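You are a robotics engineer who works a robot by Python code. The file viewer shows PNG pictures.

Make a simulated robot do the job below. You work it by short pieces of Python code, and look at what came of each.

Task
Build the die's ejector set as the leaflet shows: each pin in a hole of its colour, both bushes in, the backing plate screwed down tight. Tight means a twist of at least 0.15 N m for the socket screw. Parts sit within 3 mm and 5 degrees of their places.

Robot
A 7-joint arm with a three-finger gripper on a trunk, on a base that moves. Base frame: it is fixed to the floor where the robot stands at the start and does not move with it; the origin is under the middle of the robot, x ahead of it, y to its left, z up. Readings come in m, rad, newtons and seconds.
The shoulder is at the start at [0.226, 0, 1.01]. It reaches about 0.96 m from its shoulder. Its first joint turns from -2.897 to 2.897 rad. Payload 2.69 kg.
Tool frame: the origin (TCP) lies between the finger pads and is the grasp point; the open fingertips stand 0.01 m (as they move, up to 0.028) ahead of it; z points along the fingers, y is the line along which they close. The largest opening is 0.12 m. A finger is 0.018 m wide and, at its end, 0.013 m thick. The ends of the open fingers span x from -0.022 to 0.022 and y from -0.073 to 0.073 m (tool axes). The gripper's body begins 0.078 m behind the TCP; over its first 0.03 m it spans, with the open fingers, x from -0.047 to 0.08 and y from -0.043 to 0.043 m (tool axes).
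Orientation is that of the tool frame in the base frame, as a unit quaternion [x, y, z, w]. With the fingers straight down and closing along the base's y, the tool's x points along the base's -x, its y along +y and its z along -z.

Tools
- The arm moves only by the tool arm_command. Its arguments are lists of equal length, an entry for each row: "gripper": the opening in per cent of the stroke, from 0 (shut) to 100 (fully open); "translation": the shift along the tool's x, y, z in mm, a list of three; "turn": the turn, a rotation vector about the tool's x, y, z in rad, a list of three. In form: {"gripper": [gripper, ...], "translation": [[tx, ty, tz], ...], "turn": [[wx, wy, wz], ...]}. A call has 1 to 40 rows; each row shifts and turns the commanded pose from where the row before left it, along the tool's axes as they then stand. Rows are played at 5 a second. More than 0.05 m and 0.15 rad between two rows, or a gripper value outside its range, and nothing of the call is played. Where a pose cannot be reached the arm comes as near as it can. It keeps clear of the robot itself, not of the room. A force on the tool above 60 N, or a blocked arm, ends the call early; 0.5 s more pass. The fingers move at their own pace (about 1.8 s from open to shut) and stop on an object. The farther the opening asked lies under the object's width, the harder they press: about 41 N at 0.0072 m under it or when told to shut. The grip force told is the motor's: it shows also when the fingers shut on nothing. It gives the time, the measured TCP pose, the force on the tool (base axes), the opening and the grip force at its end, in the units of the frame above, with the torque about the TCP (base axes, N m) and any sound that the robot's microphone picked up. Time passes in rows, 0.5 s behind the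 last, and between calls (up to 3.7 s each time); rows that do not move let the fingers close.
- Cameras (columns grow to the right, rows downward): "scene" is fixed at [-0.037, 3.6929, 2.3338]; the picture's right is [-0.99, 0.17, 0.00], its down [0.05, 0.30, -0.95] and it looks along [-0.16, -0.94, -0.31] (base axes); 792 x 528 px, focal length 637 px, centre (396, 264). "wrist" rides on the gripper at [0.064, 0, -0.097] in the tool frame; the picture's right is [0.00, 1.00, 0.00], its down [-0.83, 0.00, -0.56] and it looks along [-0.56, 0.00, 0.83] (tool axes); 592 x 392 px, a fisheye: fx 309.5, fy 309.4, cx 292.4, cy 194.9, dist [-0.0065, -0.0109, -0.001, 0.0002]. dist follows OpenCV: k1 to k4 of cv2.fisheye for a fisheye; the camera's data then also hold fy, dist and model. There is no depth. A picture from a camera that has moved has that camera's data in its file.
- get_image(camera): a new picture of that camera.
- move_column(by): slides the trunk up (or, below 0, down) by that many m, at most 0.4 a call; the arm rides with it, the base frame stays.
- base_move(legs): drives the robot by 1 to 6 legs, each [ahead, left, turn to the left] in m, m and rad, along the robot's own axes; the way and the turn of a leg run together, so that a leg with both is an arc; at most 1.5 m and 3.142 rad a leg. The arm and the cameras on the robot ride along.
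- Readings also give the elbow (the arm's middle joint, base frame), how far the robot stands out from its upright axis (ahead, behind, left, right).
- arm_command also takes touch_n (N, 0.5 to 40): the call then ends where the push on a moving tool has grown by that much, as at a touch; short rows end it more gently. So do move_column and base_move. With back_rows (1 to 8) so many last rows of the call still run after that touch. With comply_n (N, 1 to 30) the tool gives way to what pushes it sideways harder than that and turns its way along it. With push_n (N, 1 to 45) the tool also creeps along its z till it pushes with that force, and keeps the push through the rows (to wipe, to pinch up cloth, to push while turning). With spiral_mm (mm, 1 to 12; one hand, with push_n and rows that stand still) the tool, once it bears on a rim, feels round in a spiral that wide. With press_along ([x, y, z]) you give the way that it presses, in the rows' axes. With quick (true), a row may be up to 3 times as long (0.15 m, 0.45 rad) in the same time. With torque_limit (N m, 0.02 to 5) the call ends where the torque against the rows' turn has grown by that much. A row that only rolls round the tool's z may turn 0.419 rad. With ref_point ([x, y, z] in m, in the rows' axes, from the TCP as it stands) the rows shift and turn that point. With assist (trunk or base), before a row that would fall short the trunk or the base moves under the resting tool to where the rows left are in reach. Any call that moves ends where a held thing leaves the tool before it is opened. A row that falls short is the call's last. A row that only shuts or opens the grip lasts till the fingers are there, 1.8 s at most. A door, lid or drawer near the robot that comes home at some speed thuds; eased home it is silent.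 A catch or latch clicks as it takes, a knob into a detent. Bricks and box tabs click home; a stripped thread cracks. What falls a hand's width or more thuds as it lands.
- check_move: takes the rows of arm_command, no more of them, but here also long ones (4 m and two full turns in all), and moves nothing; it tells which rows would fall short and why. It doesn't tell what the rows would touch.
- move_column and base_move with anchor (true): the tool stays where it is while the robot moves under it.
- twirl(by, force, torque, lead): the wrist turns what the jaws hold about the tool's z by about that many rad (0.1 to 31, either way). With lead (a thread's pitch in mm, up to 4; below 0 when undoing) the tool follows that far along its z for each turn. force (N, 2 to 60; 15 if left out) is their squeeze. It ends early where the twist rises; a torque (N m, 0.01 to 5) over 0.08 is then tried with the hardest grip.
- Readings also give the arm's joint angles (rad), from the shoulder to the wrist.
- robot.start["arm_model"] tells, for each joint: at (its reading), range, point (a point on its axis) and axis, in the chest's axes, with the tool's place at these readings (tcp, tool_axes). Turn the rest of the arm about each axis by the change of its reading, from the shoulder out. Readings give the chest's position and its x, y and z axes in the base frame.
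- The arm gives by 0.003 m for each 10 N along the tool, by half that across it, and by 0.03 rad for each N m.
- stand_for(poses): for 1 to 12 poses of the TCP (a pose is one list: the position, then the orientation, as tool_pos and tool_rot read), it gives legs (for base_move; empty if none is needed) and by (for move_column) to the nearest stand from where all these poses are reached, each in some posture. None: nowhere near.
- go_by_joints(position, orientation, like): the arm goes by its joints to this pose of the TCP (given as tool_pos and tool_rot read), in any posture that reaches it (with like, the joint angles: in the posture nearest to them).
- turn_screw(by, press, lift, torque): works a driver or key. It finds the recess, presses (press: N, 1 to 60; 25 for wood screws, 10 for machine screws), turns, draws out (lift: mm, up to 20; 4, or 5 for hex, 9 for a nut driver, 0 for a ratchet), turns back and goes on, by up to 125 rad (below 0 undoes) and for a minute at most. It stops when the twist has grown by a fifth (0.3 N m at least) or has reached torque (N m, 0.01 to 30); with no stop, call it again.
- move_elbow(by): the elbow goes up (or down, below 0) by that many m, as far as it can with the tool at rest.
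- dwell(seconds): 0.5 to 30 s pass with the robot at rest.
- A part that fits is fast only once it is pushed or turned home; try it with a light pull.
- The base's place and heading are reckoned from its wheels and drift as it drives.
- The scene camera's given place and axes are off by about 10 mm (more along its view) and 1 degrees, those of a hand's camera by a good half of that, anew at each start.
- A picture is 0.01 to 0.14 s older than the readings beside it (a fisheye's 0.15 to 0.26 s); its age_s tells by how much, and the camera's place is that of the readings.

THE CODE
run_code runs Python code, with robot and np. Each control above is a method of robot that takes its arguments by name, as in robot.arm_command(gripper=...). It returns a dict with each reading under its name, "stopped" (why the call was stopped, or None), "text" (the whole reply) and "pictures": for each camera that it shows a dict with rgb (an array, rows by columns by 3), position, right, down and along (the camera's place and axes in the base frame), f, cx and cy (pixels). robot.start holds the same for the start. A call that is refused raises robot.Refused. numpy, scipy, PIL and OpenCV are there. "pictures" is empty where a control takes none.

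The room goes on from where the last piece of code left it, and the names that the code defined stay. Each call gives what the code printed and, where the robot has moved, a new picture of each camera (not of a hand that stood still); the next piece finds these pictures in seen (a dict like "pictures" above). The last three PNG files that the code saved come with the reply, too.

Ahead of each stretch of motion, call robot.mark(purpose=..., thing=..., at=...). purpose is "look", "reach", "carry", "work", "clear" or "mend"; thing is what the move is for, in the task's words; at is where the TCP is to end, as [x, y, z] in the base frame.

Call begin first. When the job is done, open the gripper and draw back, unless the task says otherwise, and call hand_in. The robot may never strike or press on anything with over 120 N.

Request:
begin()

```text
The code runs in /workdir/runs/start0.
t: 0.0
tool_pos: [0.4996, 0.157, 1.0004]
tool_rot: [0.0, 1.0, 0.001, 0.0]
contact_force: [0.2, 0.3, -0.6]
moment: [-0.01, -0.01, -0.02]
width: 0.12
grip_force: 0.1
joint angles: [-1.665, 1.785, 0.983, 2.206, 1.025, 1.887, 2.447]
elbow: [0.2227, 0.3498, 1.1075]
trunk travel left (down, up): [-0.587, 0.026]
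robot x, y, heading: [0.0003, -0.0038, 0.001]
stands out: [0.551, 0.306, 0.423, 0.306]
chest position: [0.1257, -0.0002, 1.0105]
chest axes: [[1.0, 0.0, 0.0], [0.0, 1.0, 0.0], [0.0, 0.0, 1.0]]
at 0 s; pictures: scene, wrist
```

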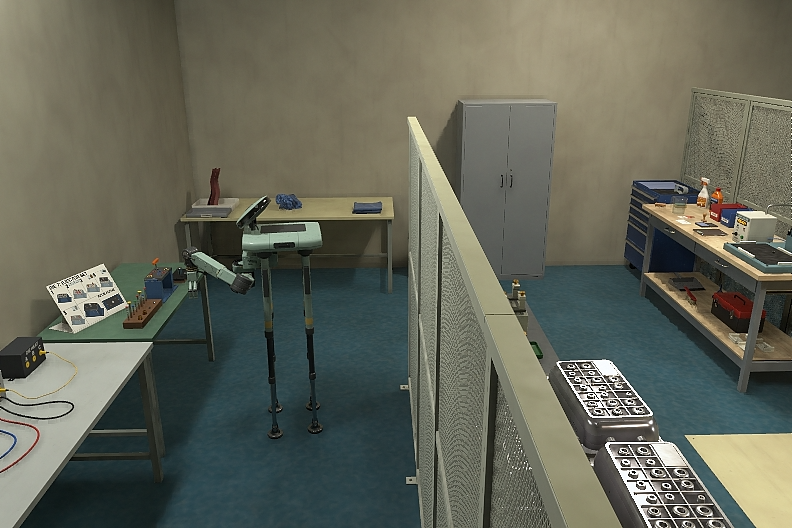

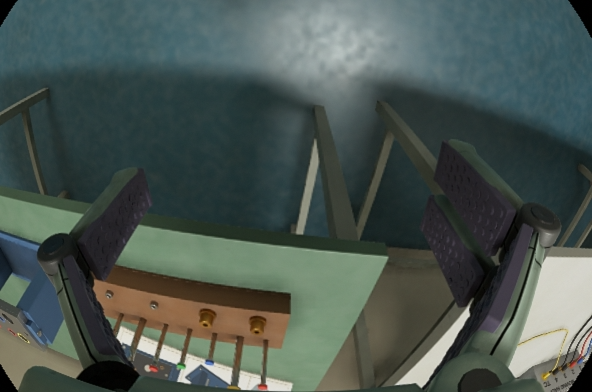

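```python
import cv2, json
from PIL import Image
s=robot.start
for k,v in s.items():
    if k!='pictures': print(k, v)
for c,p in s['pictures'].items():
    print(c,{k:(v if k!='rgb' else v.shape) for k,v in p.items()})
im=s['pictures']['scene']['rgb']
Image.fromarray(im[240:360,30:270]).resize((1440,720),Image.LANCZOS).save('a.png')
im=s['pictures']['wrist']['rgb']
Image.fromarray(im).resize((1480,980),Image.LANCZOS).save('b.png')
```

```text
stopped None
text t: 0.0
tool_pos: [0.4996, 0.157, 1.0004]
tool_rot: [0.0, 1.0, 0.001, 0.0]
contact_force: [0.2, 0.3, -0.6]
moment: [-0.01, -0.01, -0.02]
width: 0.12
grip_force: 0.1
joint angles: [-1.665, 1.785, 0.983, 2.206, 1.025, 1.887, 2.447]
elbow: [0.2227, 0.3498, 1.1075]
trunk travel left (down, up): [-0.587, 0.026]
robot x, y, heading: [0.0003, -0.0038, 0.001]
stands out: [0.551, 0.306, 0.423, 0.306]
chest position: [0.1257, -0.0002, 1.0105]
chest axes: [[1.0, 0.0, 0.0], [0.0, 1.0, 0.0], [0.0, 0.0, 1.0]]
t 0.0
tool_pos [0.4996, 0.157, 1.0004]
tool_rot [0.0, 1.0, 0.001, 0.0]
contact_force [0.2, 0.3, -0.6]
moment [-0.01, -0.01, -0.02]
width 0.12
grip_force 0.1
joint angles [-1.665, 1.785, 0.983, 2.206, 1.025, 1.887, 2.447]
elbow [0.2227, 0.3498, 1.1075]
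trunk travel left (down, up) [-0.587, 0.026]
robot x, y, heading [0.0003, -0.0038, 0.001]
stands out [0.551, 0.306, 0.423, 0.306]
chest position [0.1257, -0.0002, 1.0105]
chest axes [[1.0, 0.0, 0.0], [0.0, 1.0, 0.0], [0.0, 0.0, 1.0]]
arm_model {'at': [-1.66504, 1.786, 0.9821, 2.20522, 1.02486, 1.88618, 2.4466], 'range': [[-2.86234, 2.86234], [-1.15192, 2.16421], [-2.56563, 2.56563], [0.03491, 2.56563], [-2.86234, 2.86234], [-2.00713, 2.00713], [-3.00197, 3.00197]], 'point': [[0.1, 0.0, 0.1], [0.1, 0.0, 0.0], [0.0901, 0.105, 0.0231], [0.0965, 0.3487, 0.096], [0.1956, 0.3054, 0.1492], [0.3744, 0.1564, 0.2252], [0.3744, 0.1564, 0.1552]], 'axis': [[0.0, 0.0, -1.0], [0.9956, 0.0941, 0.0], [-0.0919, 0.9726, 0.2136], [0.5362, 0.2291, -0.8124], [0.7303, -0.6086, 0.3103], [0.6402, 0.7682, 0.0001], [0.0001, 0.0, -1.0]], 'slides': [False, False, False, False, False, False, False], 'tcp': [0.3744, 0.1564, -0.0102], 'tool_axes': [[-1.0, -0.0001, -0.0001], [-0.0001, 1.0, 0.0], [0.0001, 0.0, -1.0]]}
scene {'position': array([-0.037 ,  3.6929,  2.3338]), 'right': array([-0.9855,  0.1696,  0.    ]), 'down': array([ 0.0522,  0.3032, -0.9515]), 'along': array([-0.1613, -0.9377, -0.3077]), 'f': 637.0, 'cx': 396.0, 'cy': 264.0, 'age_s': 0.105, 'rgb': (528, 792, 3)}
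wrist {'position': array([0.4361, 0.1571, 1.0953]), 'right': array([-3.4e-03,  1.0e+00, -4.0e-04]), 'down': array([0.8318, 0.0031, 0.5551]), 'along': array([ 0.5551,  0.0015, -0.8318]), 'f': 309.5, 'cx': 292.4, 'cy': 194.9, 'fy': 309.4, 'dist': array([-0.0065, -0.0109, -0.001 ,  0.0002]), 'model': 'fisheye', 'age_s': 0.221, 'rgb': (392, 592, 3)}
at 0 s; pictures: a.png, b.png
```

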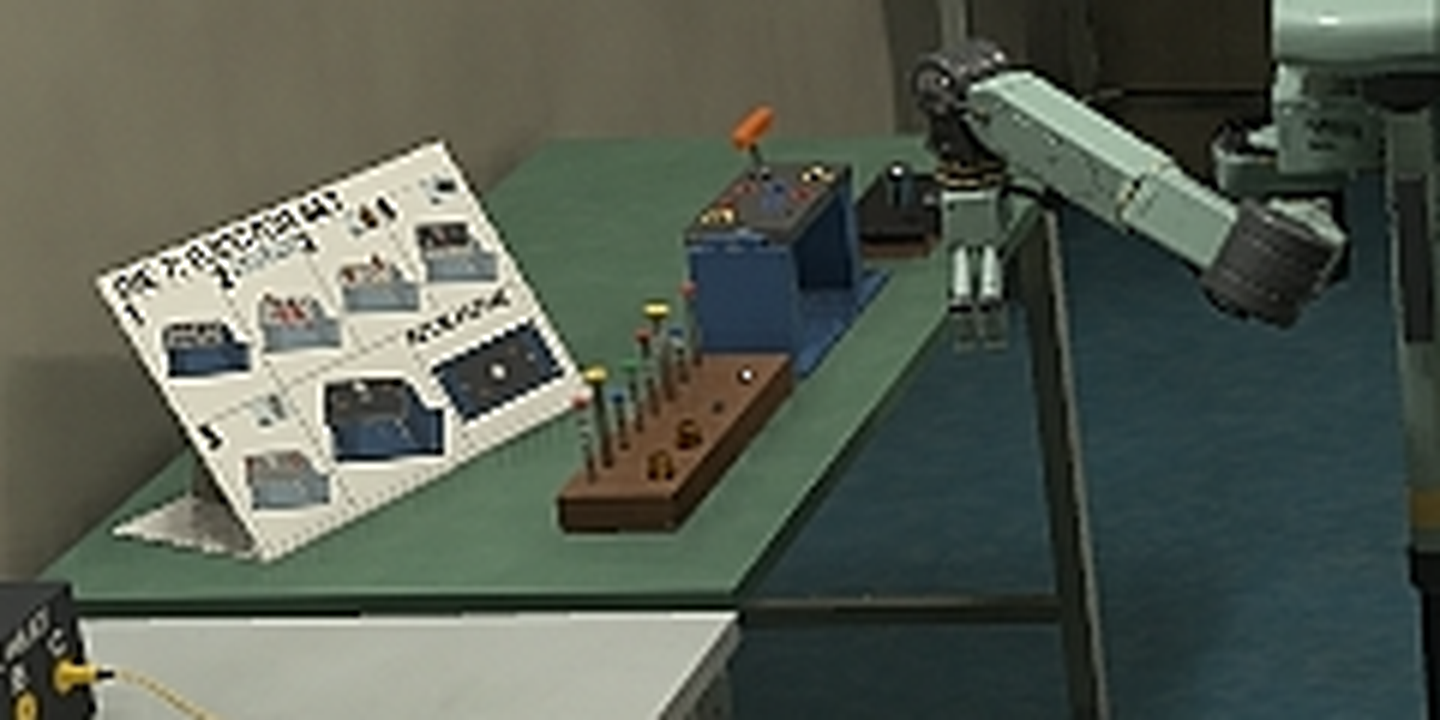

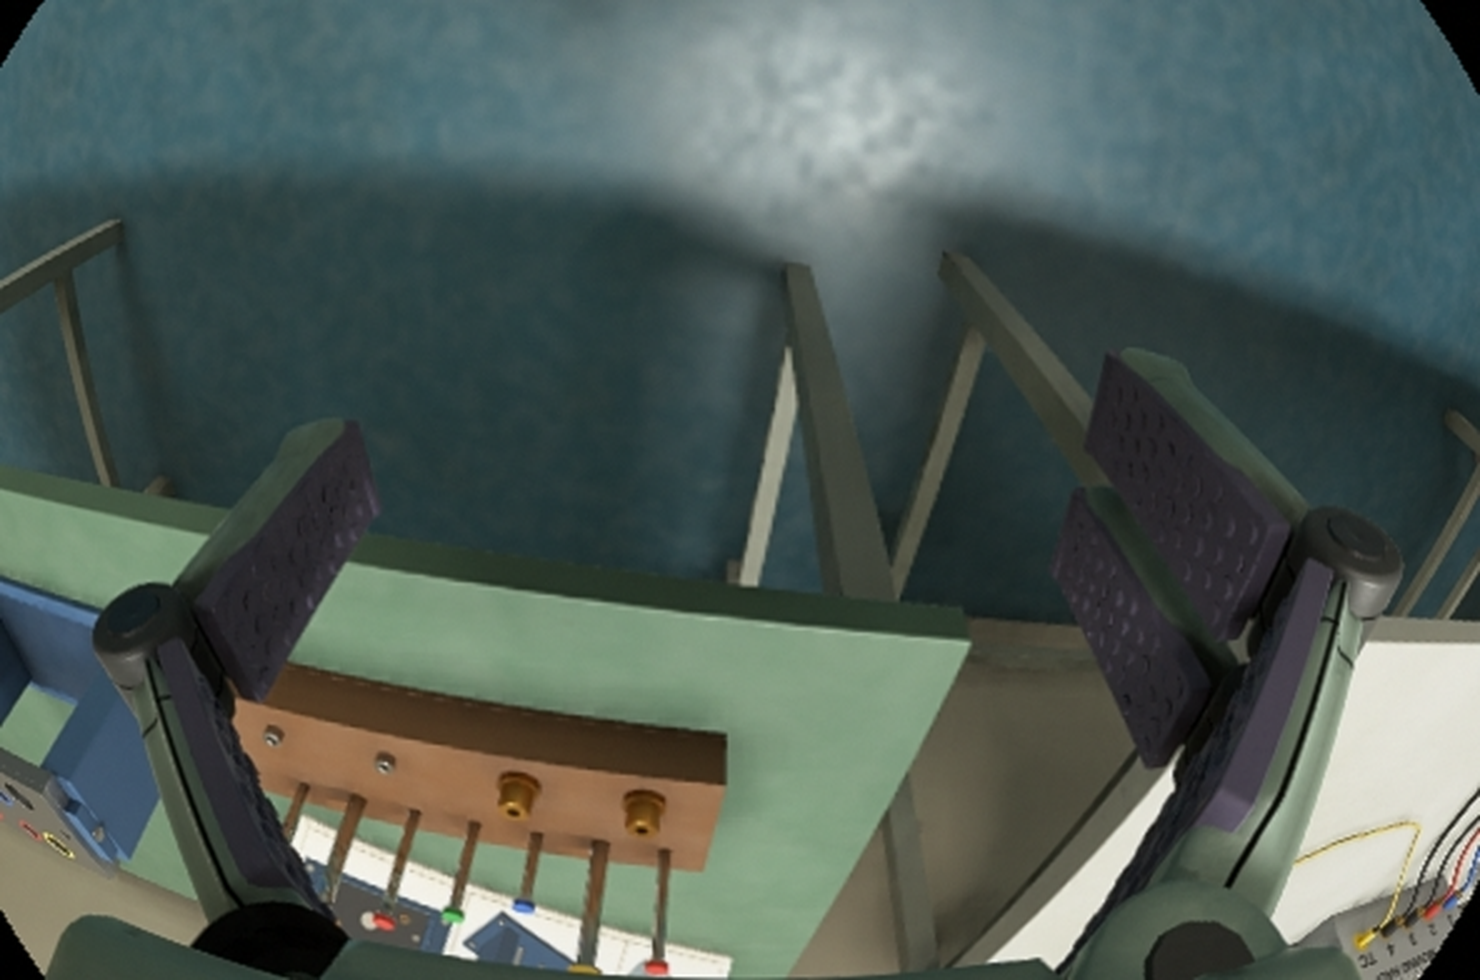

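```python
from scipy.spatial.transform import Rotation as Rot
def ray(p,u,v):
    if p.get('model')=='fisheye':
        K=np.array([[p['f'],0,p['cx']],[0,p['fy'],p['cy']],[0,0,1.]])
        x=(u-p['cx'])/p['f']; y=(v-p['cy'])/p['fy']
        td=np.hypot(x,y); th=td; k=p['dist']
        for i in range(20):
            th=td/(1+k[0]*th**2+k[1]*th**4+k[2]*th**6+k[3]*th**8)
        s_=np.sin(th)/max(td,1e-9)
        d=x*s_*np.array(p['right'])+y*s_*np.array(p['down'])+np.cos(th)*np.array(p['along'])
    else:
        d=(u-p['cx'])/p['f']*np.array(p['right'])+(v-p['cy'])/p['f']*np.array(p['down'])+np.array(p['along'])
    return np.array(p['position'],float),d/np.linalg.norm(d)
def proj(p,X):
    X=np.asarray(X,float); d=X-np.array(p['position'])
    x=d@np.array(p['right']); y=d@np.array(p['down']); z=d@np.array(p['along'])
    if p.get('model')=='fisheye':
        r=np.hypot(x,y); th=np.arctan2(r,z); k=p['dist']
        td=th*(1+k[0]*th**2+k[1]*th**4+k[2]*th**6+k[3]*th**8)
        s_=td/np.maximum(r,1e-12)
        return np.stack([p['cx']+p['f']*x*s_,p['cy']+p['fy']*y*s_],-1)
    return np.stack([p['cx']+p['f']*x/z,p['cy']+p['f']*y/z],-1)
def tri(rays):
    A=np.zeros((3,3));b=np.zeros(3)
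    for o,d in rays:
        M=np.eye(3)-np.outer(d,d);A+=M;b+=M@o
    X=np.linalg.solve(A,b)
    return X,[round(float(np.linalg.norm(np.cross(X-o,d))),4) for o,d in rays]
def onz(p,u,v,z):
    o,d=ray(p,u,v); return o+d*(z-o[2])/d[2]
S0=robot.start['pictures']['scene'];W0=robot.start['pictures']['wrist']
def sa(x,y): return (30+(x+.5)/6-.5,240+(y+.5)/6-.5)
def wb(x,y): return ((x+.5)/2.5-.5,(y+.5)/2.5-.5)
np.set_printoptions(precision=4,suppress=True)
for n,a,b in [('corner',(737,597),(968,640)),('rackc',(675,499),(727,785)),('rackc2',(558,497),(706,870)),('bush',(660,458),(642,822)),('bush2',(690,426),(514,806)),('red',(581,403),(657,966)),('blue',(617,398),(524,905)),('green',(630,368),(453,914)),('red2',(643,335),(384,920)),('screw',(747,374),(272,737))]:
    print(n,tri([ray(S0,*sa(*a)),ray(W0,*wb(*b))]))
```

```text
corner (array([0.7307, 0.278 , 0.8346]), [0.0221, 0.0221])
rackc (array([0.8059, 0.1503, 0.876 ]), [0.0274, 0.0274])
rackc2 (array([0.916 , 0.1348, 0.8747]), [0.0305, 0.0305])
bush (array([0.8261, 0.1019, 0.8941]), [0.032, 0.032])
bush2 (array([0.8123, 0.0315, 0.8972]), [0.0324, 0.0324])
red (array([0.8952, 0.1067, 0.955 ]), [0.0314, 0.0314])
blue (array([0.8818, 0.0252, 0.9265]), [0.0325, 0.0325])
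green (array([ 0.8786, -0.0181,  0.9401]), [0.0327, 0.0327])
red2 (array([ 0.8745, -0.0615,  0.9555]), [0.0348, 0.0348])
screw (array([ 0.7876, -0.1222,  0.8883]), [0.0344, 0.0344])
at 0 s; pictures: none, as the robot has not moved
```

```python
from scipy.optimize import least_squares
pts=[('corner',(737,597),(968,640)),('rackc',(675,499),(727,785)),('rackc2',(558,497),(706,870)),('bush',(660,458),(642,822)),('bush2',(690,426),(514,806)),('red',(581,403),(657,966)),('blue',(617,398),(524,905)),('green',(630,368),(453,914)),('red2',(643,335),(384,920)),('screw',(747,374),(272,737))]
print(proj(S0,[0.4996,0.157,0.99]), sa(978,345))
def rotcam(p,w,t=(0,0,0)):
    R=Rot.from_rotvec(w).as_matrix(); q=dict(p)
    for k in('right','down','along'): q[k]=R@np.array(p[k])
    q['position']=np.array(p['position'])+np.array(t)
    return q
def res(w):
    S=rotcam(S0,w); r=[]
    for n,a,b in pts:
        r.append(tri([ray(S,*sa(*a)),ray(W0,*wb(*b))])[1][0]*0+ (lambda o1,d1,o2,d2:(o2-o1)@np.cross(d1,d2)/np.linalg.norm(np.cross(d1,d2)))(*ray(S,*sa(*a)),*ray(W0,*wb(*b)))*100)
    r+=list((proj(S,[0.4996,0.157+0.066,0.99])-np.array(sa(980,350))))
    r+=list(np.array(w)*30)
    return r
o=least_squares(res,[0,0,0]);print(o.x,np.round(o.fun,2))
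S1=rotcam(S0,o.x)
for n,a,b in pts: print(n,tri([ray(S1,*sa(*a)),ray(W0,*wb(*b))]))
im=S0['rgb']
Image.fromarray(im[235:315,130:230]).resize((1400,1120),Image.BICUBIC).save('a.png')
```

```text
[198.6492 305.0178] (192.58333333333334, 297.0833333333333)
[ 0.0198 -0.0148 -0.0108] [ 0.71  0.51 -0.03 -0.2  -0.04 -0.01 -0.05  0.02 -0.31 -0.02  0.33  0.17
  0.59 -0.44 -0.33]
corner (array([0.7357, 0.2918, 0.7939]), [0.0035, 0.0035])
rackc (array([0.8076, 0.1561, 0.8392]), [0.0026, 0.0026])
rackc2 (array([0.9141, 0.1413, 0.8423]), [0.0002, 0.0002])
bush (array([0.8255, 0.1066, 0.8589]), [0.001, 0.001])
bush2 (array([0.8111, 0.0341, 0.8611]), [0.0002, 0.0002])
red (array([0.8869, 0.1147, 0.9258]), [0.0001, 0.0001])
blue (array([0.8745, 0.0323, 0.8956]), [0.0002, 0.0002])
green (array([ 0.8686, -0.0093,  0.9101]), [0.0001, 0.0001])
red2 (array([ 0.8613, -0.0499,  0.9267]), [0.0015, 0.0015])
screw (array([ 0.7855, -0.1246,  0.8494]), [0.0001, 0.0001])
at 0 s; pictures: a.png
```

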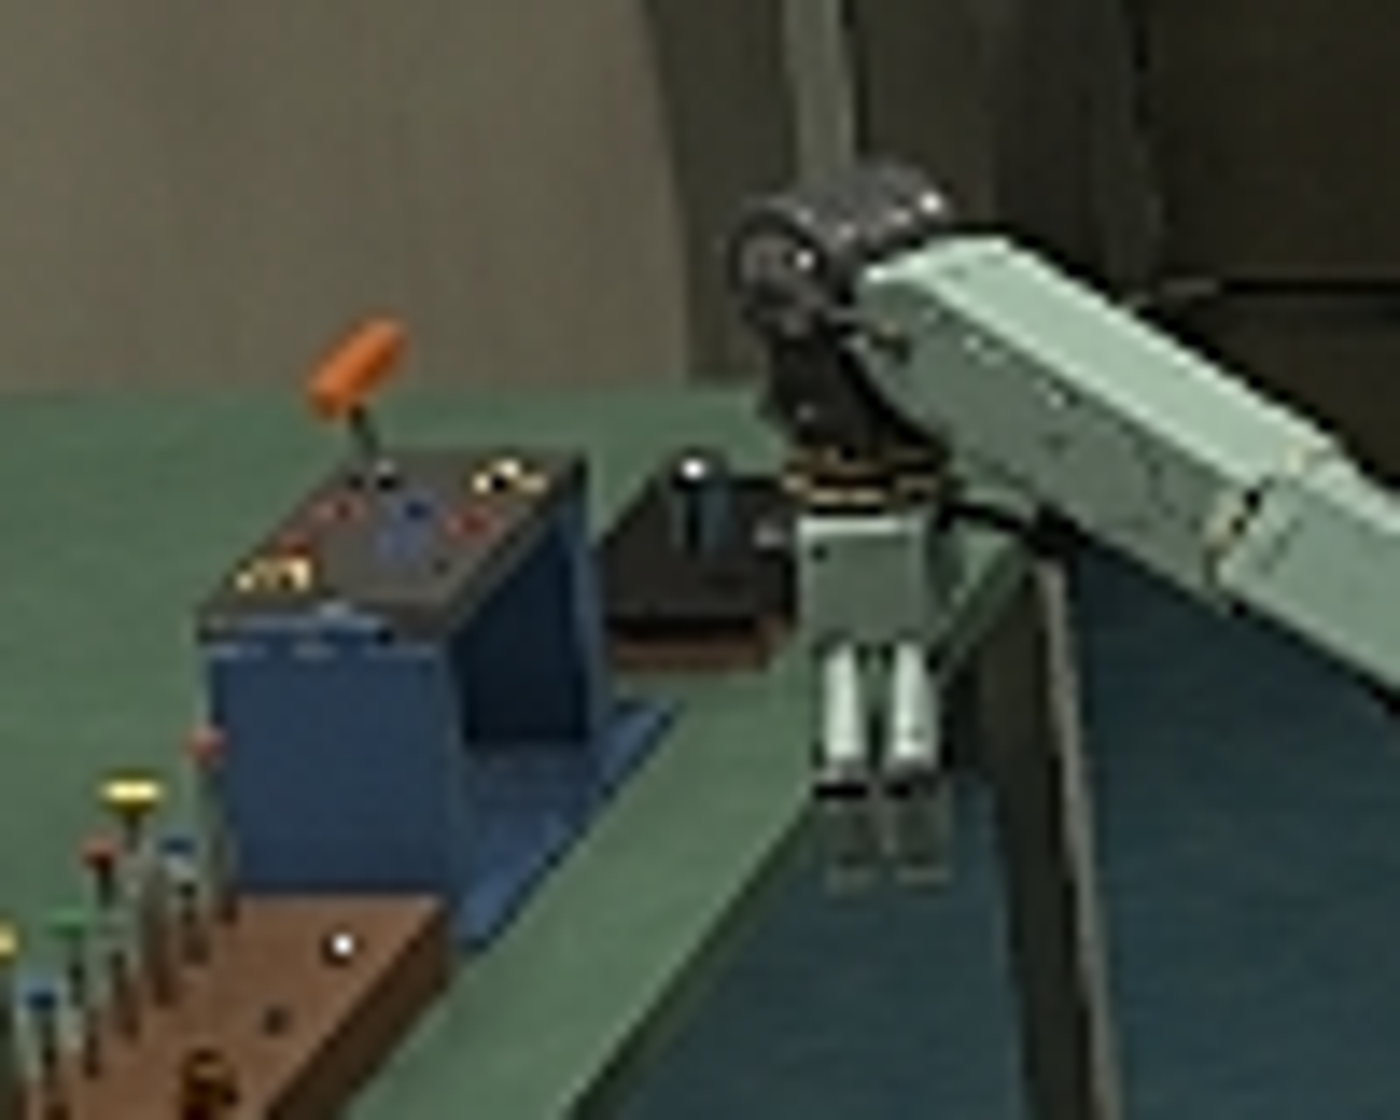

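```python
def sb(x,y): return (130+(x+.5)/14-.5,235+(y+.5)/14-.5)
for n,uv,z in [('diebase near front',sb(465,945),.805),('diebase far front',sb(680,708),.805),('plate block front',sb(765,668),.80),('plate block back',sb(612,668),.8),('table far',sb(1050,535),.8),('leaf bl',sa(263,560),.8),('leaf br',sa(590,390),.8),('leaf foot',sa(113,530),.8),('tab far back',sa(545,140),.8),('rack far front',sb(442,900),.84),('tabnear',sa(737,597),.8)]:
    print(n,onz(S1,*uv,z))
for z in(.9,.93,.95):
  print(z,[onz(S1,*sb(*a),z) for a in[(200,612),(442,612),(582,455),(352,455)]])
print([onz(W0,*wb(*a),.8) for a in [(0,490),(400,572),(968,640),(800,960)]])
```

```text
diebase near front [ 0.7558 -0.2256  0.805 ]
diebase far front [ 0.7014 -0.5168  0.805 ]
plate block front [ 0.6703 -0.5789  0.8   ]
plate block back [ 0.7442 -0.5947  0.8   ]
table far [ 0.5518 -0.7479  0.8   ]
leaf bl [1.1854 0.1354 0.8   ]
leaf br [ 0.9677 -0.2402  0.8   ]
leaf foot [1.3482 0.0333 0.8   ]
tab far back [ 1.1942 -1.106   0.8   ]
rack far front [ 0.7562 -0.193   0.84  ]
tabnear [0.7289 0.311  0.8   ]
0.9 [array([ 0.8937, -0.4329,  0.9   ]), array([ 0.7822, -0.409 ,  0.9   ]), array([ 0.7506, -0.6263,  0.9   ]), array([ 0.8618, -0.6503,  0.9   ])]
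0.93 [array([ 0.8743, -0.3466,  0.93  ]), array([ 0.7651, -0.3232,  0.93  ]), array([ 0.7341, -0.5359,  0.93  ]), array([ 0.843 , -0.5595,  0.93  ])]
0.95 [array([ 0.8613, -0.289 ,  0.95  ]), array([ 0.7536, -0.266 ,  0.95  ]), array([ 0.7231, -0.4757,  0.95  ]), array([ 0.8305, -0.4989,  0.95  ])]
[array([ 0.6367, -0.3523,  0.8   ]), array([ 0.6877, -0.0193,  0.8   ]), array([0.7345, 0.2896, 0.8   ]), array([1.2015, 0.2279, 0.8   ])]
at 0 s; pictures: none, as the robot has not moved
```

```python
AM=robot.start['arm_model']
q0=np.array(AM['at']);QR=np.array(AM['range']);AP=np.array(AM['point']);AA=np.array(AM['axis'])
def fk(q):
    T=np.eye(4)
    for i in range(7):
        R=Rot.from_rotvec(AA[i]/np.linalg.norm(AA[i])*(q[i]-q0[i])).as_matrix()
        M=np.eye(4);M[:3,:3]=R;M[:3,3]=AP[i]-R@AP[i];T=T@M
    E=np.eye(4);E[:3,:3]=np.array(AM['tool_axes']).T;E[:3,3]=AM['tcp']
    return T@E
def Rdown(yaw,tilt=0):
    # tilt>0: fingers point forward (away from the camera side)
    return Rot.from_euler('z',yaw).as_matrix()@Rot.from_euler('y',-tilt).as_matrix()@np.diag([-1.,1,-1])
def ik(P,R,base,zc=1.03,qi=None):
    Rb=Rot.from_euler('z',base[2]).as_matrix(); c=np.array([base[0],base[1],zc])+Rb@[0.1257,0,0]
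    Pl=Rb.T@(np.array(P)-c);Rl=Rb.T@R
    qi=q0 if qi is None else qi
    mid=QR.mean(1);hw=(QR[:,1]-QR[:,0])/2
    def f(q):
        T=fk(q);return np.r_[(T[:3,3]-Pl)*100,Rot.from_matrix(T[:3,:3]@Rl.T).as_rotvec()*30,0.3*((q-mid)/hw)**7,0.01*(q-qi)]
    o=least_squares(f,np.clip(qi,QR[:,0]+.01,QR[:,1]-.01),bounds=(QR[:,0],QR[:,1]))
    return o.x,np.linalg.norm(o.fun[:6]),np.min(np.minimum(o.x-QR[:,0],QR[:,1]-o.x))
for base in[(0.15,-0.25,-.15),(0.22,-0.25,-.15),(0.1,-0.2,-.15)]:
    print(base)
    for P in[(0.887,0.115,.92),(0.887,0.115,1.06),(0.825,0.107,.855),(0.79,-0.39,.955),(0.79,-0.39,1.12),(0.7,-0.66,.86),(0.7,-0.66,1.03),(0.85,-0.65,.93),(0.85,-0.65,1.12)]:
        q,e,m=ik(P,Rdown(-.15),base);print(P,np.round(q,2),round(e,3),round(m,2))
```

```text
(0.15, -0.25, -0.15)
(0.887, 0.115, 0.92) [-1.45  1.7   1.42  1.4   1.57  1.7   3.  ] 8.335 0.0
(0.887, 0.115, 1.06) [-1.38  1.77  1.14  1.27  1.57  1.96  3.  ] 9.998 0.0
(0.825, 0.107, 0.855) [-1.6   1.66  1.52  1.59  1.57  1.61  3.  ] 6.382 0.0
(0.79, -0.39, 0.955) [-0.94  1.86  1.33  1.96  1.21  1.67  2.06] 0.001 0.3
(0.79, -0.39, 1.12) [-0.88  2.06  1.12  1.65  1.01  1.92  2.15] 0.008 0.08
(0.7, -0.66, 0.86) [-0.21  1.76  1.55  1.8   1.38  1.54  1.55] 0.0 0.41
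(0.7, -0.66, 1.03) [-0.17  1.96  1.32  1.6   1.17  1.79  1.62] 0.003 0.21
(0.85, -0.65, 0.93) [-0.16  1.84  1.56  1.3   1.31  1.65  1.99] 0.001 0.32
(0.85, -0.65, 1.12) [0.01 2.09 1.49 0.86 1.21 1.95 2.18] 0.01 0.06
(0.22, -0.25, -0.15)
(0.887, 0.115, 0.92) [-1.6   1.65  1.34  1.57  1.57  1.78  3.  ] 7.119 0.0
(0.887, 0.115, 1.06) [-1.53  1.75  1.1   1.42  1.5   2.01  3.  ] 8.355 0.0
(0.825, 0.107, 0.855) [-1.77  1.63  1.47  1.77  1.57  1.66  3.  ] 5.841 0.0
(0.79, -0.39, 0.955) [-1.01  1.86  1.24  2.18  1.15  1.66  1.91] 0.001 0.31
(0.79, -0.39, 1.12) [-0.97  2.05  0.99  1.86  0.9   1.91  1.99] 0.007 0.1
(0.7, -0.66, 0.86) [-0.17  1.76  1.52  1.96  1.38  1.54  1.35] 0.0 0.41
(0.7, -0.66, 1.03) [-0.15  1.95  1.26  1.76  1.13  1.78  1.42] 0.003 0.21
(0.85, -0.65, 0.93) [-0.22  1.84  1.5   1.55  1.3   1.65  1.79] 0.001 0.32
(0.85, -0.65, 1.12) [-0.1   2.08  1.35  1.18  1.15  1.94  1.92] 0.009 0.07
(0.1, -0.2, -0.15)
(0.887, 0.115, 0.92) [-1.31  1.7   1.42  1.29  1.57  1.7   3.  ] 6.852 0.0
(0.887, 0.115, 1.06) [-1.25  1.79  1.18  1.17  1.57  1.94  3.  ] 8.656 0.0
(0.825, 0.107, 0.855) [-1.46  1.64  1.49  1.49  1.57  1.64  3.  ] 4.409 0.0
(0.79, -0.39, 0.955) [-0.74  1.87  1.4   1.74  1.25  1.68  2.1 ] 0.001 0.3
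(0.79, -0.39, 1.12) [-0.66  2.07  1.23  1.43  1.09  1.93  2.2 ] 0.009 0.07
(0.7, -0.66, 0.86) [-0.06  1.76  1.6   1.51  1.38  1.55  1.7 ] 0.0 0.4
(0.7, -0.66, 1.03) [-0.01  1.96  1.43  1.3   1.22  1.8   1.78] 0.003 0.2
(0.85, -0.65, 0.93) [0.09 1.84 1.69 0.85 1.29 1.66 2.21] 0.001 0.32
(0.85, -0.65, 1.12) [0.41 2.06 1.86 0.2  1.2  1.96 2.52] 1.847 0.05
at 0 s; pictures: none, as the robot has not moved
```

```python
LOG=[]
def show(r):
    global last
    last=r;LOG.append({k:v for k,v in r.items() if k!='pictures'})
    print(r['text'])
robot.mark(purpose='reach',thing='pin rack',at=[0.72,-0.14,1.0])
# arc leg: body-frame displacement so as to end at (0.2,-0.22), heading -0.15
th=-0.15;V=np.array([[np.sin(th),-(1-np.cos(th))],[1-np.cos(th),np.sin(th)]])/th
leg=np.linalg.solve(V,[0.2,-0.22]);print(leg)
r=robot.base_move(legs=[[float(leg[0]),float(leg[1]),th]]);show(r)
```

```text
[ 0.2161 -0.2046]
t: 2.3
tool_pos: [0.7208, -0.1421, 0.9999]
tool_rot: [0.077, 0.997, 0.0, 0.0]
contact_force: [0.3, 0.5, -0.5]
moment: [0.0, -0.04, 0.02]
width: 0.12
grip_force: 0.1
joint angles: [-1.665, 1.787, 0.983, 2.204, 1.025, 1.887, 2.447]
elbow: [0.4757, 0.0899, 1.1046]
trunk travel left (down, up): [-0.587, 0.026]
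robot x, y, heading: [0.2022, -0.2163, -0.158]
stands out: [0.551, 0.306, 0.423, 0.306]
chest position: [0.3261, -0.2381, 1.0107]
chest axes: [[0.9878, -0.1556, 0.0002], [0.1556, 0.9878, -0.0003], [-0.0002, 0.0003, 1.0]]
at 2 s; pictures: scene, wrist
```

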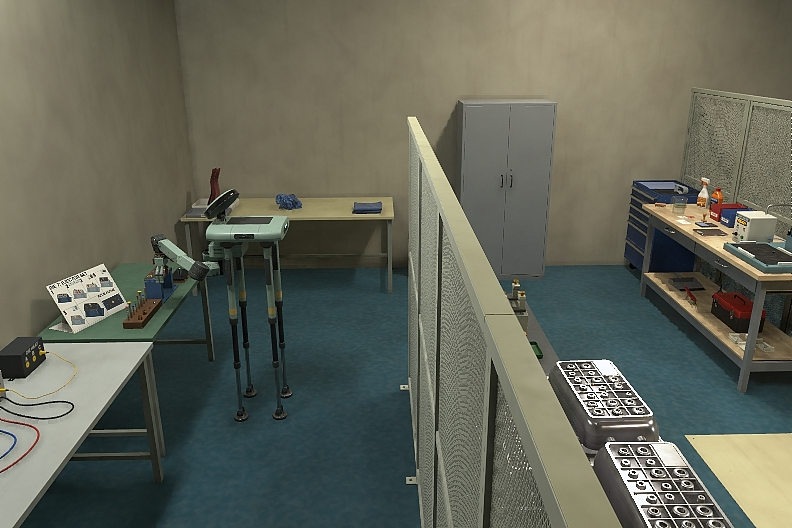

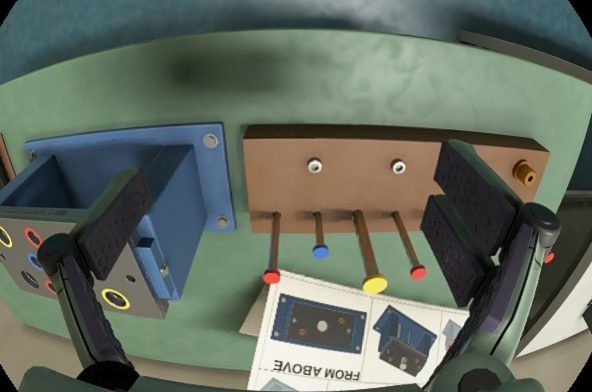

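```python
def grab(cam='wrist',n=4):
    ps=[robot.get_image(camera=cam) for i in range(n)]
    p=dict(ps[-1]['pictures'][cam]); p['rgb']=np.mean([q['pictures'][cam]['rgb'].astype(float) for q in ps],0).round().astype(np.uint8)
    p['tool_pos']=last['tool_pos'];p['tool_rot']=last['tool_rot']
    return p
def crop(p,u0,v0,u1,v1,s,name,flip=False,grid=0,marks=()):
    im=cv2.resize(p['rgb'][v0:v1,u0:u1],None,fx=s,fy=s,interpolation=cv2.INTER_CUBIC)
    for m in marks:
        c=(int(round((m[0]-u0+.5)*s-.5)),int(round((m[1]-v0+.5)*s-.5)));cv2.drawMarker(im,c,(255,0,255),cv2.MARKER_CROSS,12,1)
    if grid:
        for u in range((u0//grid+1)*grid,u1,grid):
            x=int((u-u0+.5)*s);cv2.line(im,(x,0),(x,10),(255,255,0),1);cv2.putText(im,str(u),(x-14,24),0,.45,(255,255,0),1)
        for v in range((v0//grid+1)*grid,v1,grid):
            y=int((v-v0+.5)*s);cv2.line(im,(0,y),(10,y),(255,255,0),1);cv2.putText(im,str(v),(12,y+4),0,.45,(255,255,0),1)
    if flip: im=im[::-1,::-1]
    Image.fromarray(np.ascontiguousarray(im)).save(name)
g=robot.get_image(camera='wrist');print(g['text'],g.keys())
W1=grab()
crop(W1,0,0,592,392,3,'a.png',grid=50)
crop(W1,230,260,480,392,6,'b.png',flip=True)
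print(onz(W1,279,270,.8),onz(W1,430,306,.8))
```

```text
taken dict_keys(['stopped', 'text', 'taken', 'pictures'])
[ 0.9741 -0.1984  0.8   ] [1.124  0.0461 0.8   ]
at 2 s; pictures: a.png, b.png
```

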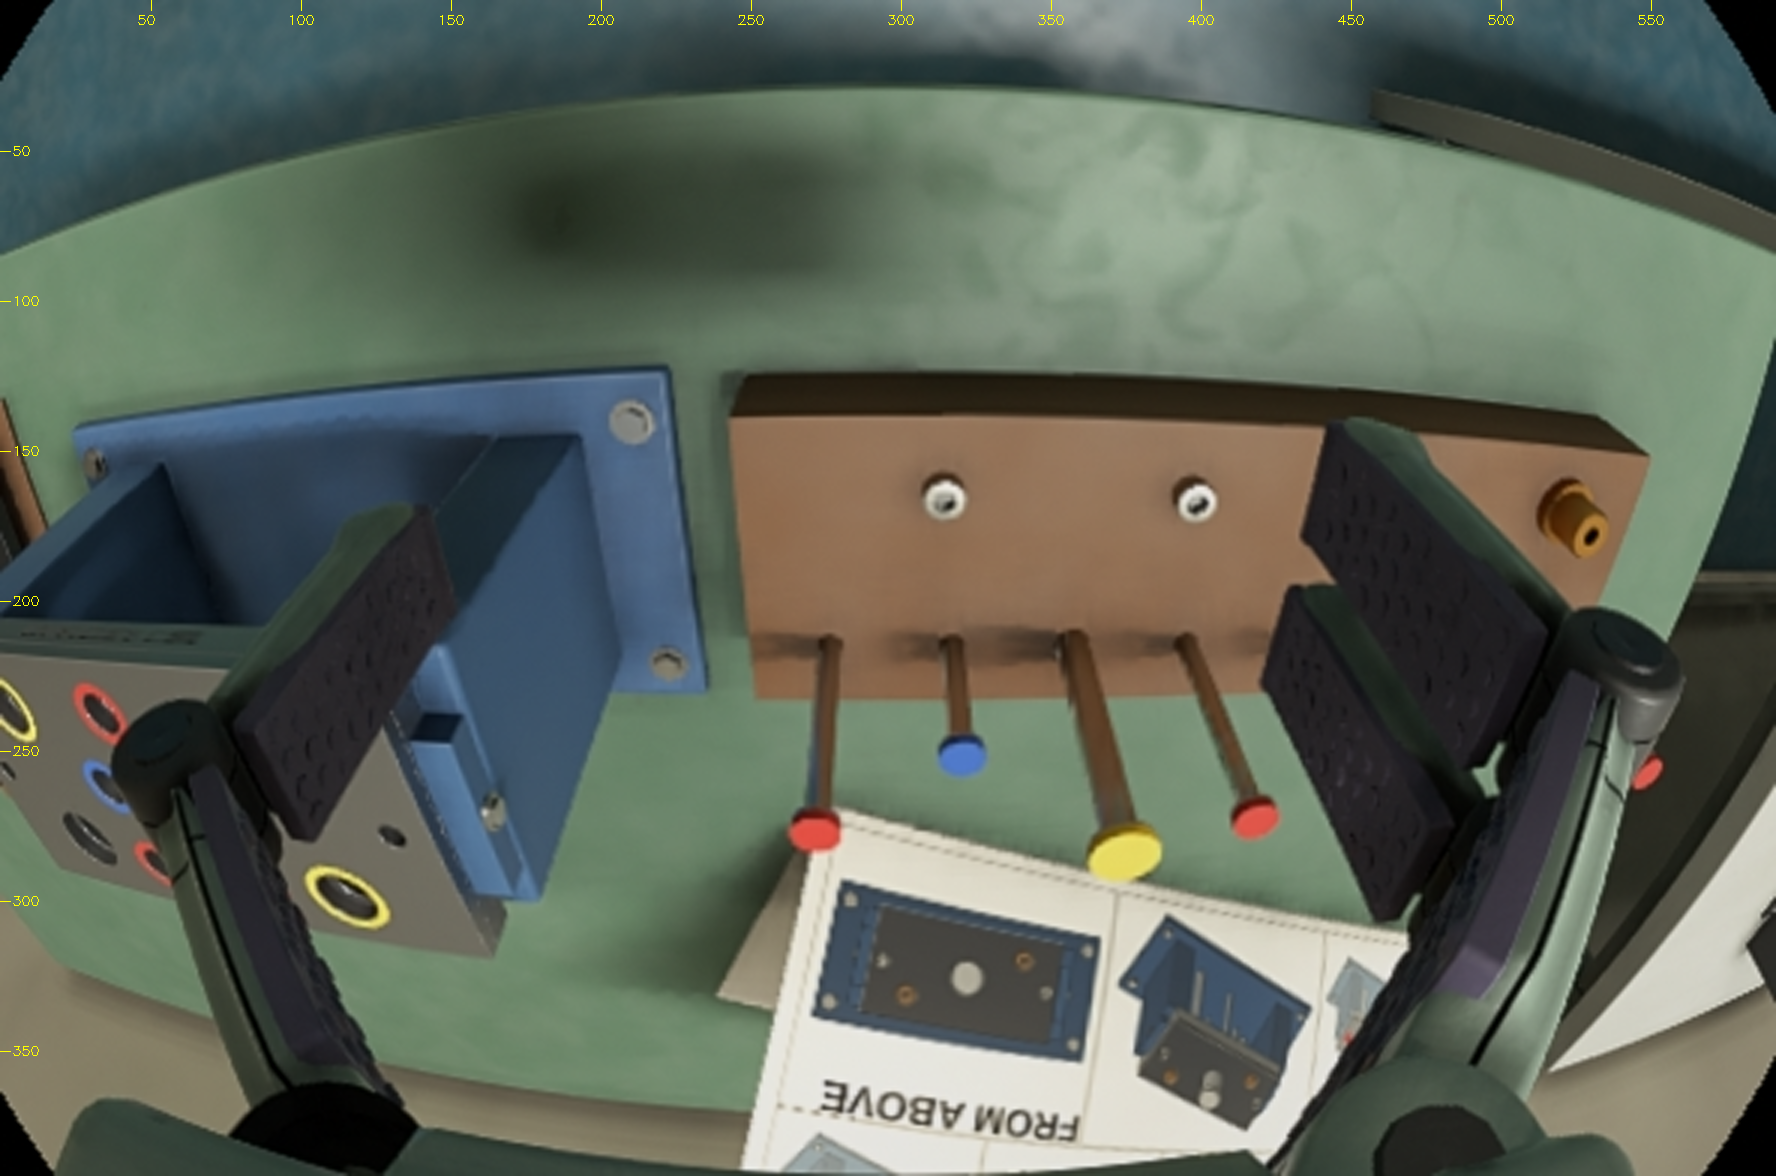

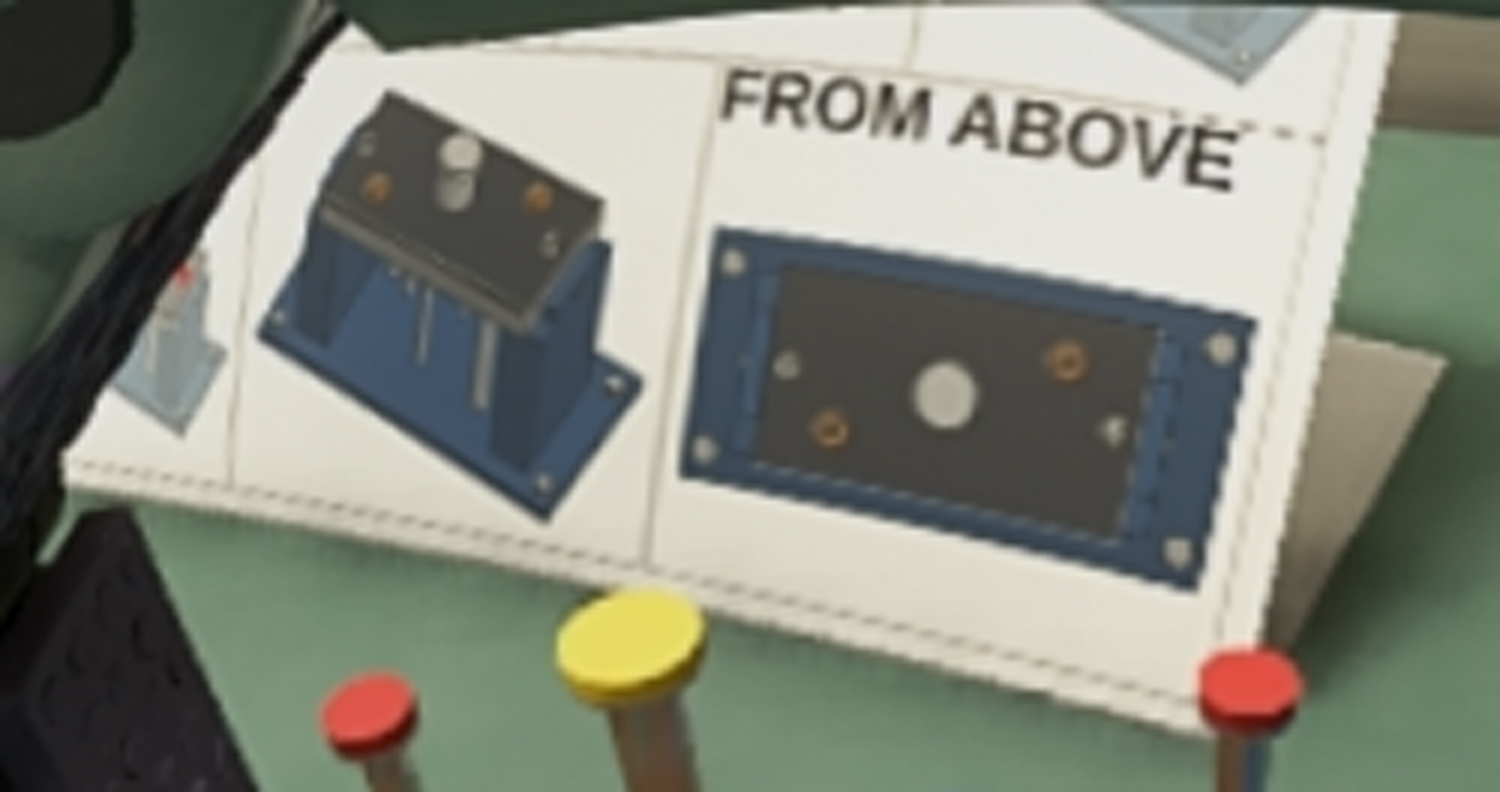

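```python
def cur():
    return np.array(last['tool_pos']),Rot.from_quat(last['tool_rot']).as_matrix()
G=100
def rows(way,g=None,step=0.04,astep=0.13,start=None):
    # way: list of (P,R[,g[,step]])
    P,R=cur() if start is None else start
    gs=[];ts=[];ws=[];gc=G if g is None else g
    for w in way:
        P1=np.array(w[0],float);R1=R if w[1] is None else w[1]
        if len(w)>2 and w[2] is not None: gc=w[2]
        st=w[3] if len(w)>3 else step
        rv=Rot.from_matrix(R.T@R1).as_rotvec()
        n=max(1,int(np.ceil(max(np.linalg.norm(P1-P)/st,np.linalg.norm(rv)/astep))))
        Rc=R
        for i in range(n):
            ts.append([float(x) for x in Rc.T@(P1-P)/n*1000]);ws.append([float(x) for x in rv/n]);gs.append(float(gc))
            Rc=Rc@Rot.from_rotvec(rv/n).as_matrix()
        P,R=P1,R1
    return dict(gripper=gs,translation=ts,turn=ws)
def brief(r):
    global last
    last=r;LOG.append({k:v for k,v in r.items() if k!='pictures'})
    skip=('elbow','stands out','chest axes','trunk travel')
    print(' | '.join(l for l in r['text'].split('\n') if not l.startswith(skip)))
def go(way,g=None,hold=0,step=0.04,astep=0.13,start=None,**kw):
    global G
    a=rows(way,g,step,astep,start)
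    for i in range(hold):
        a['gripper'].append(a['gripper'][-1]);a['translation'].append([0,0,0]);a['turn'].append([0,0,0])
    r=robot.arm_command(**a,**kw);G=a['gripper'][-1];brief(r);return r
BASE=(0.2022,-0.2163,-0.156)
PL=[0.91,-0.03,1.04];RL=Rdown(-0.3,0.6)
print(ik(PL,RL,BASE))
print(robot.check_move(**rows([(PL,RL)]))['text'])
```

```text
(array([-1.5648,  1.4682,  0.9231,  1.8698,  1.5689,  1.6262,  3.002 ]), np.float64(0.5269527980335637), np.float64(6.9544370262519806e-12))
would fall short: row 6 (row 6: joint 7 at its end (1 is at the shoulder); short by 0.006 m and 0.017 rad; another posture of the arm reaches the last pose; with assist the robot looks for a place from which the rows are in reach)
at 2 s; pictures: scene, wrist
```

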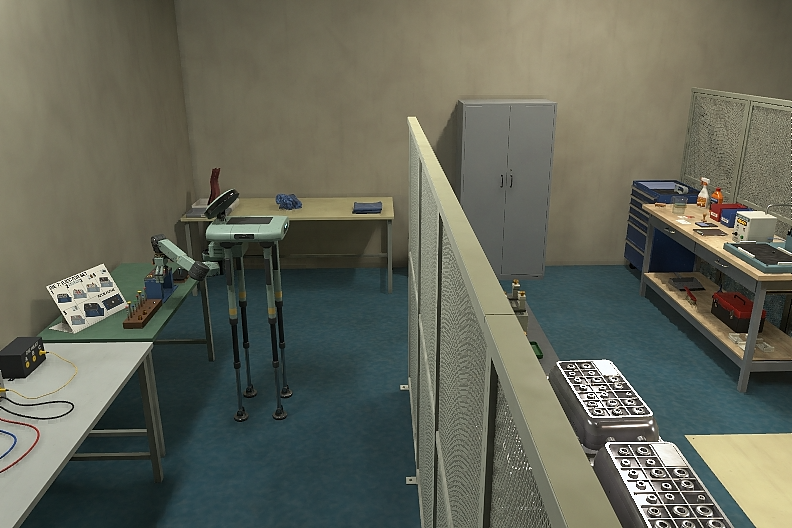

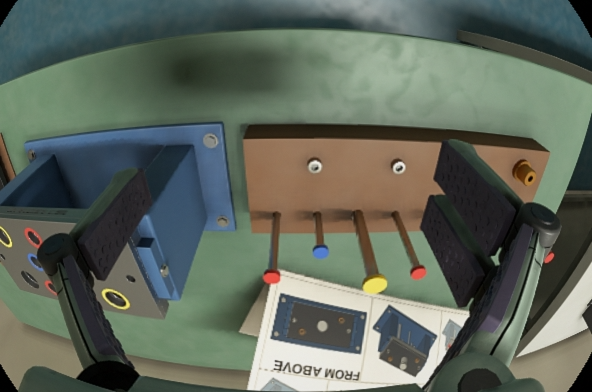

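```python
PL=[0.91,-0.05,1.04];RL=Rdown(-0.12,0.6)
c=robot.check_move(**rows([(PL,RL)]))['text'];print(c)
if 'fall short' not in c:
    robot.mark(purpose='look',thing='leaflet',at=PL)
    go([(PL,RL)])
    W2=grab(n=6)
    crop(W2,120,60,500,340,4,'a.png',flip=True)
```

```text
every row is in reach
t: 4.0 | tool_pos: [0.9107, -0.0498, 1.0422] | tool_rot: [0.059, 0.954, -0.019, 0.293] | contact_force: [-0.3, -0.5, -0.5] | moment: [0.03, 0.0, 0.01] | width: 0.12 | grip_force: 0.1 | joint angles: [-1.63, 1.67, 1.028, 1.906, 1.496, 1.485, 2.779] | joints allow a turn about the tool's z of: [0.175, -5.76] | robot x, y, heading: [0.2026, -0.2167, -0.158] | chest position: [0.3257, -0.2384, 1.0093]
at 4 s; pictures: scene, wrist, a.png
```

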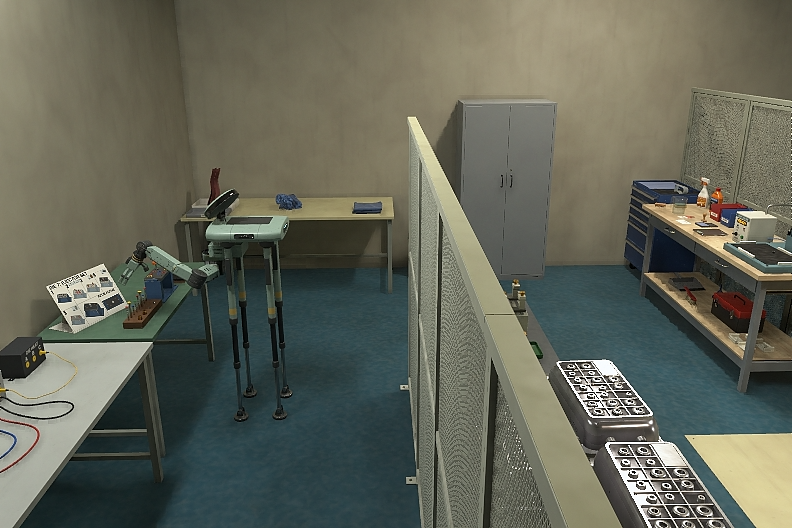

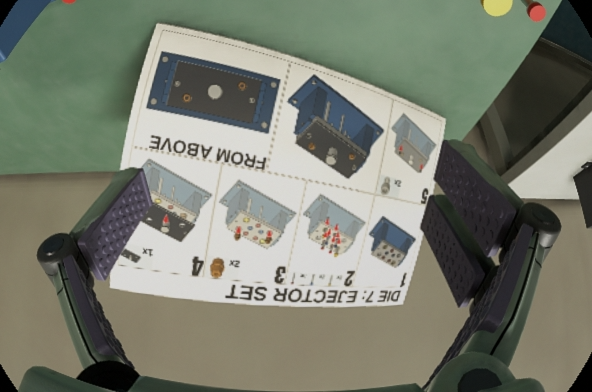

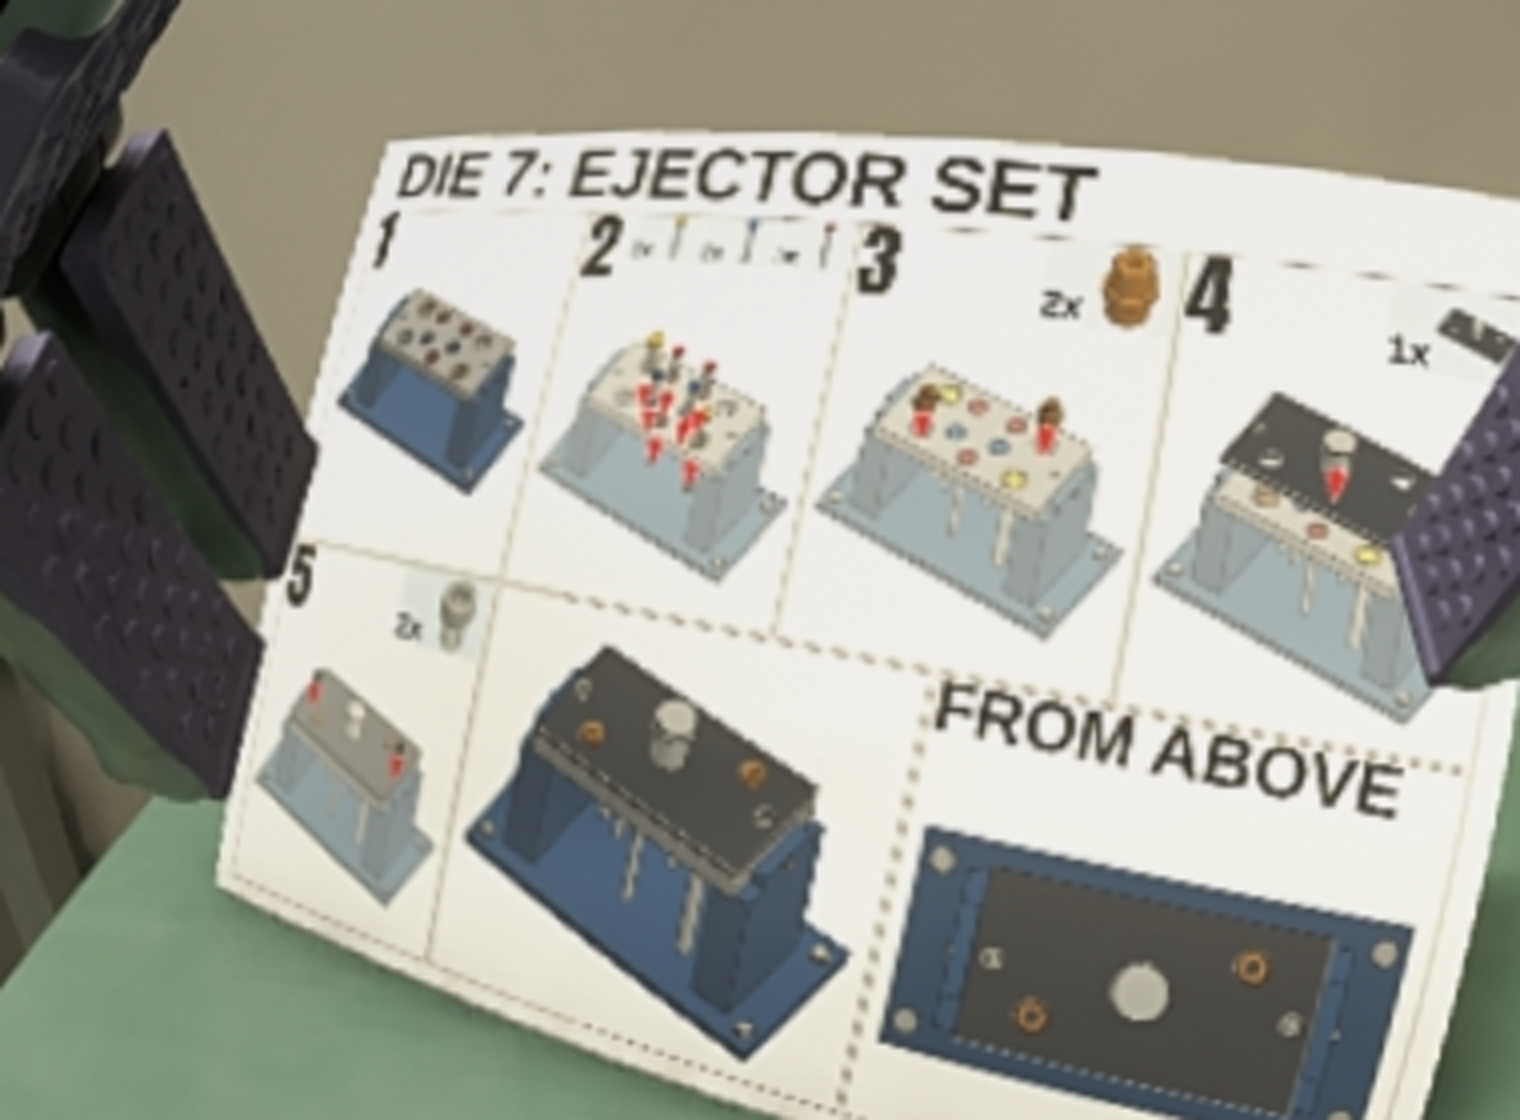

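```python
crop(W2,195,170,375,300,9,'a.png',flip=True)
crop(W2,110,40,290,280,6,'b.png',flip=True)
crop(W2,280,65,440,210,9,'c.png',flip=True)
def w3(x,y): return ((x+.5)/3-.5,(y+.5)/3-.5)
for n,a,b in [('screwR',(272,737),(944,498)),('screwL',(385,764),(1197,502)),('bushL',(644,826),(1590,537)),('redL',(657,968),(1648,772)),('rackc',(727,785),(1648,456))]:
    print(n,tri([ray(W0,*wb(*a)),ray(W1,*w3(*b))]))
print(tri([ray(W0,*wb(657,968)),ray(W1,*w3(1648,772)),ray(W2,537,12)]))
print(tri([ray(W1,279.5,269),ray(W2,157,23)]))
```

```text
screwR (array([ 0.7933, -0.1311,  0.8436]), [0.0002, 0.0002])
screwL (array([ 0.8047, -0.0507,  0.8448]), [0.0004, 0.0004])
bushL (array([0.8277, 0.1085, 0.8608]), [0.0015, 0.0015])
redL (array([0.8872, 0.1151, 0.9284]), [0.0013, 0.0013])
rackc (array([0.8092, 0.1554, 0.8409]), [0.0003, 0.0003])
(array([0.8917, 0.115 , 0.9264]), [0.0012, 0.0037, 0.0031])
(array([ 0.9609, -0.1972,  0.8154]), [0.0045, 0.0045])
at 4 s; pictures: a.png, b.png, c.png
```

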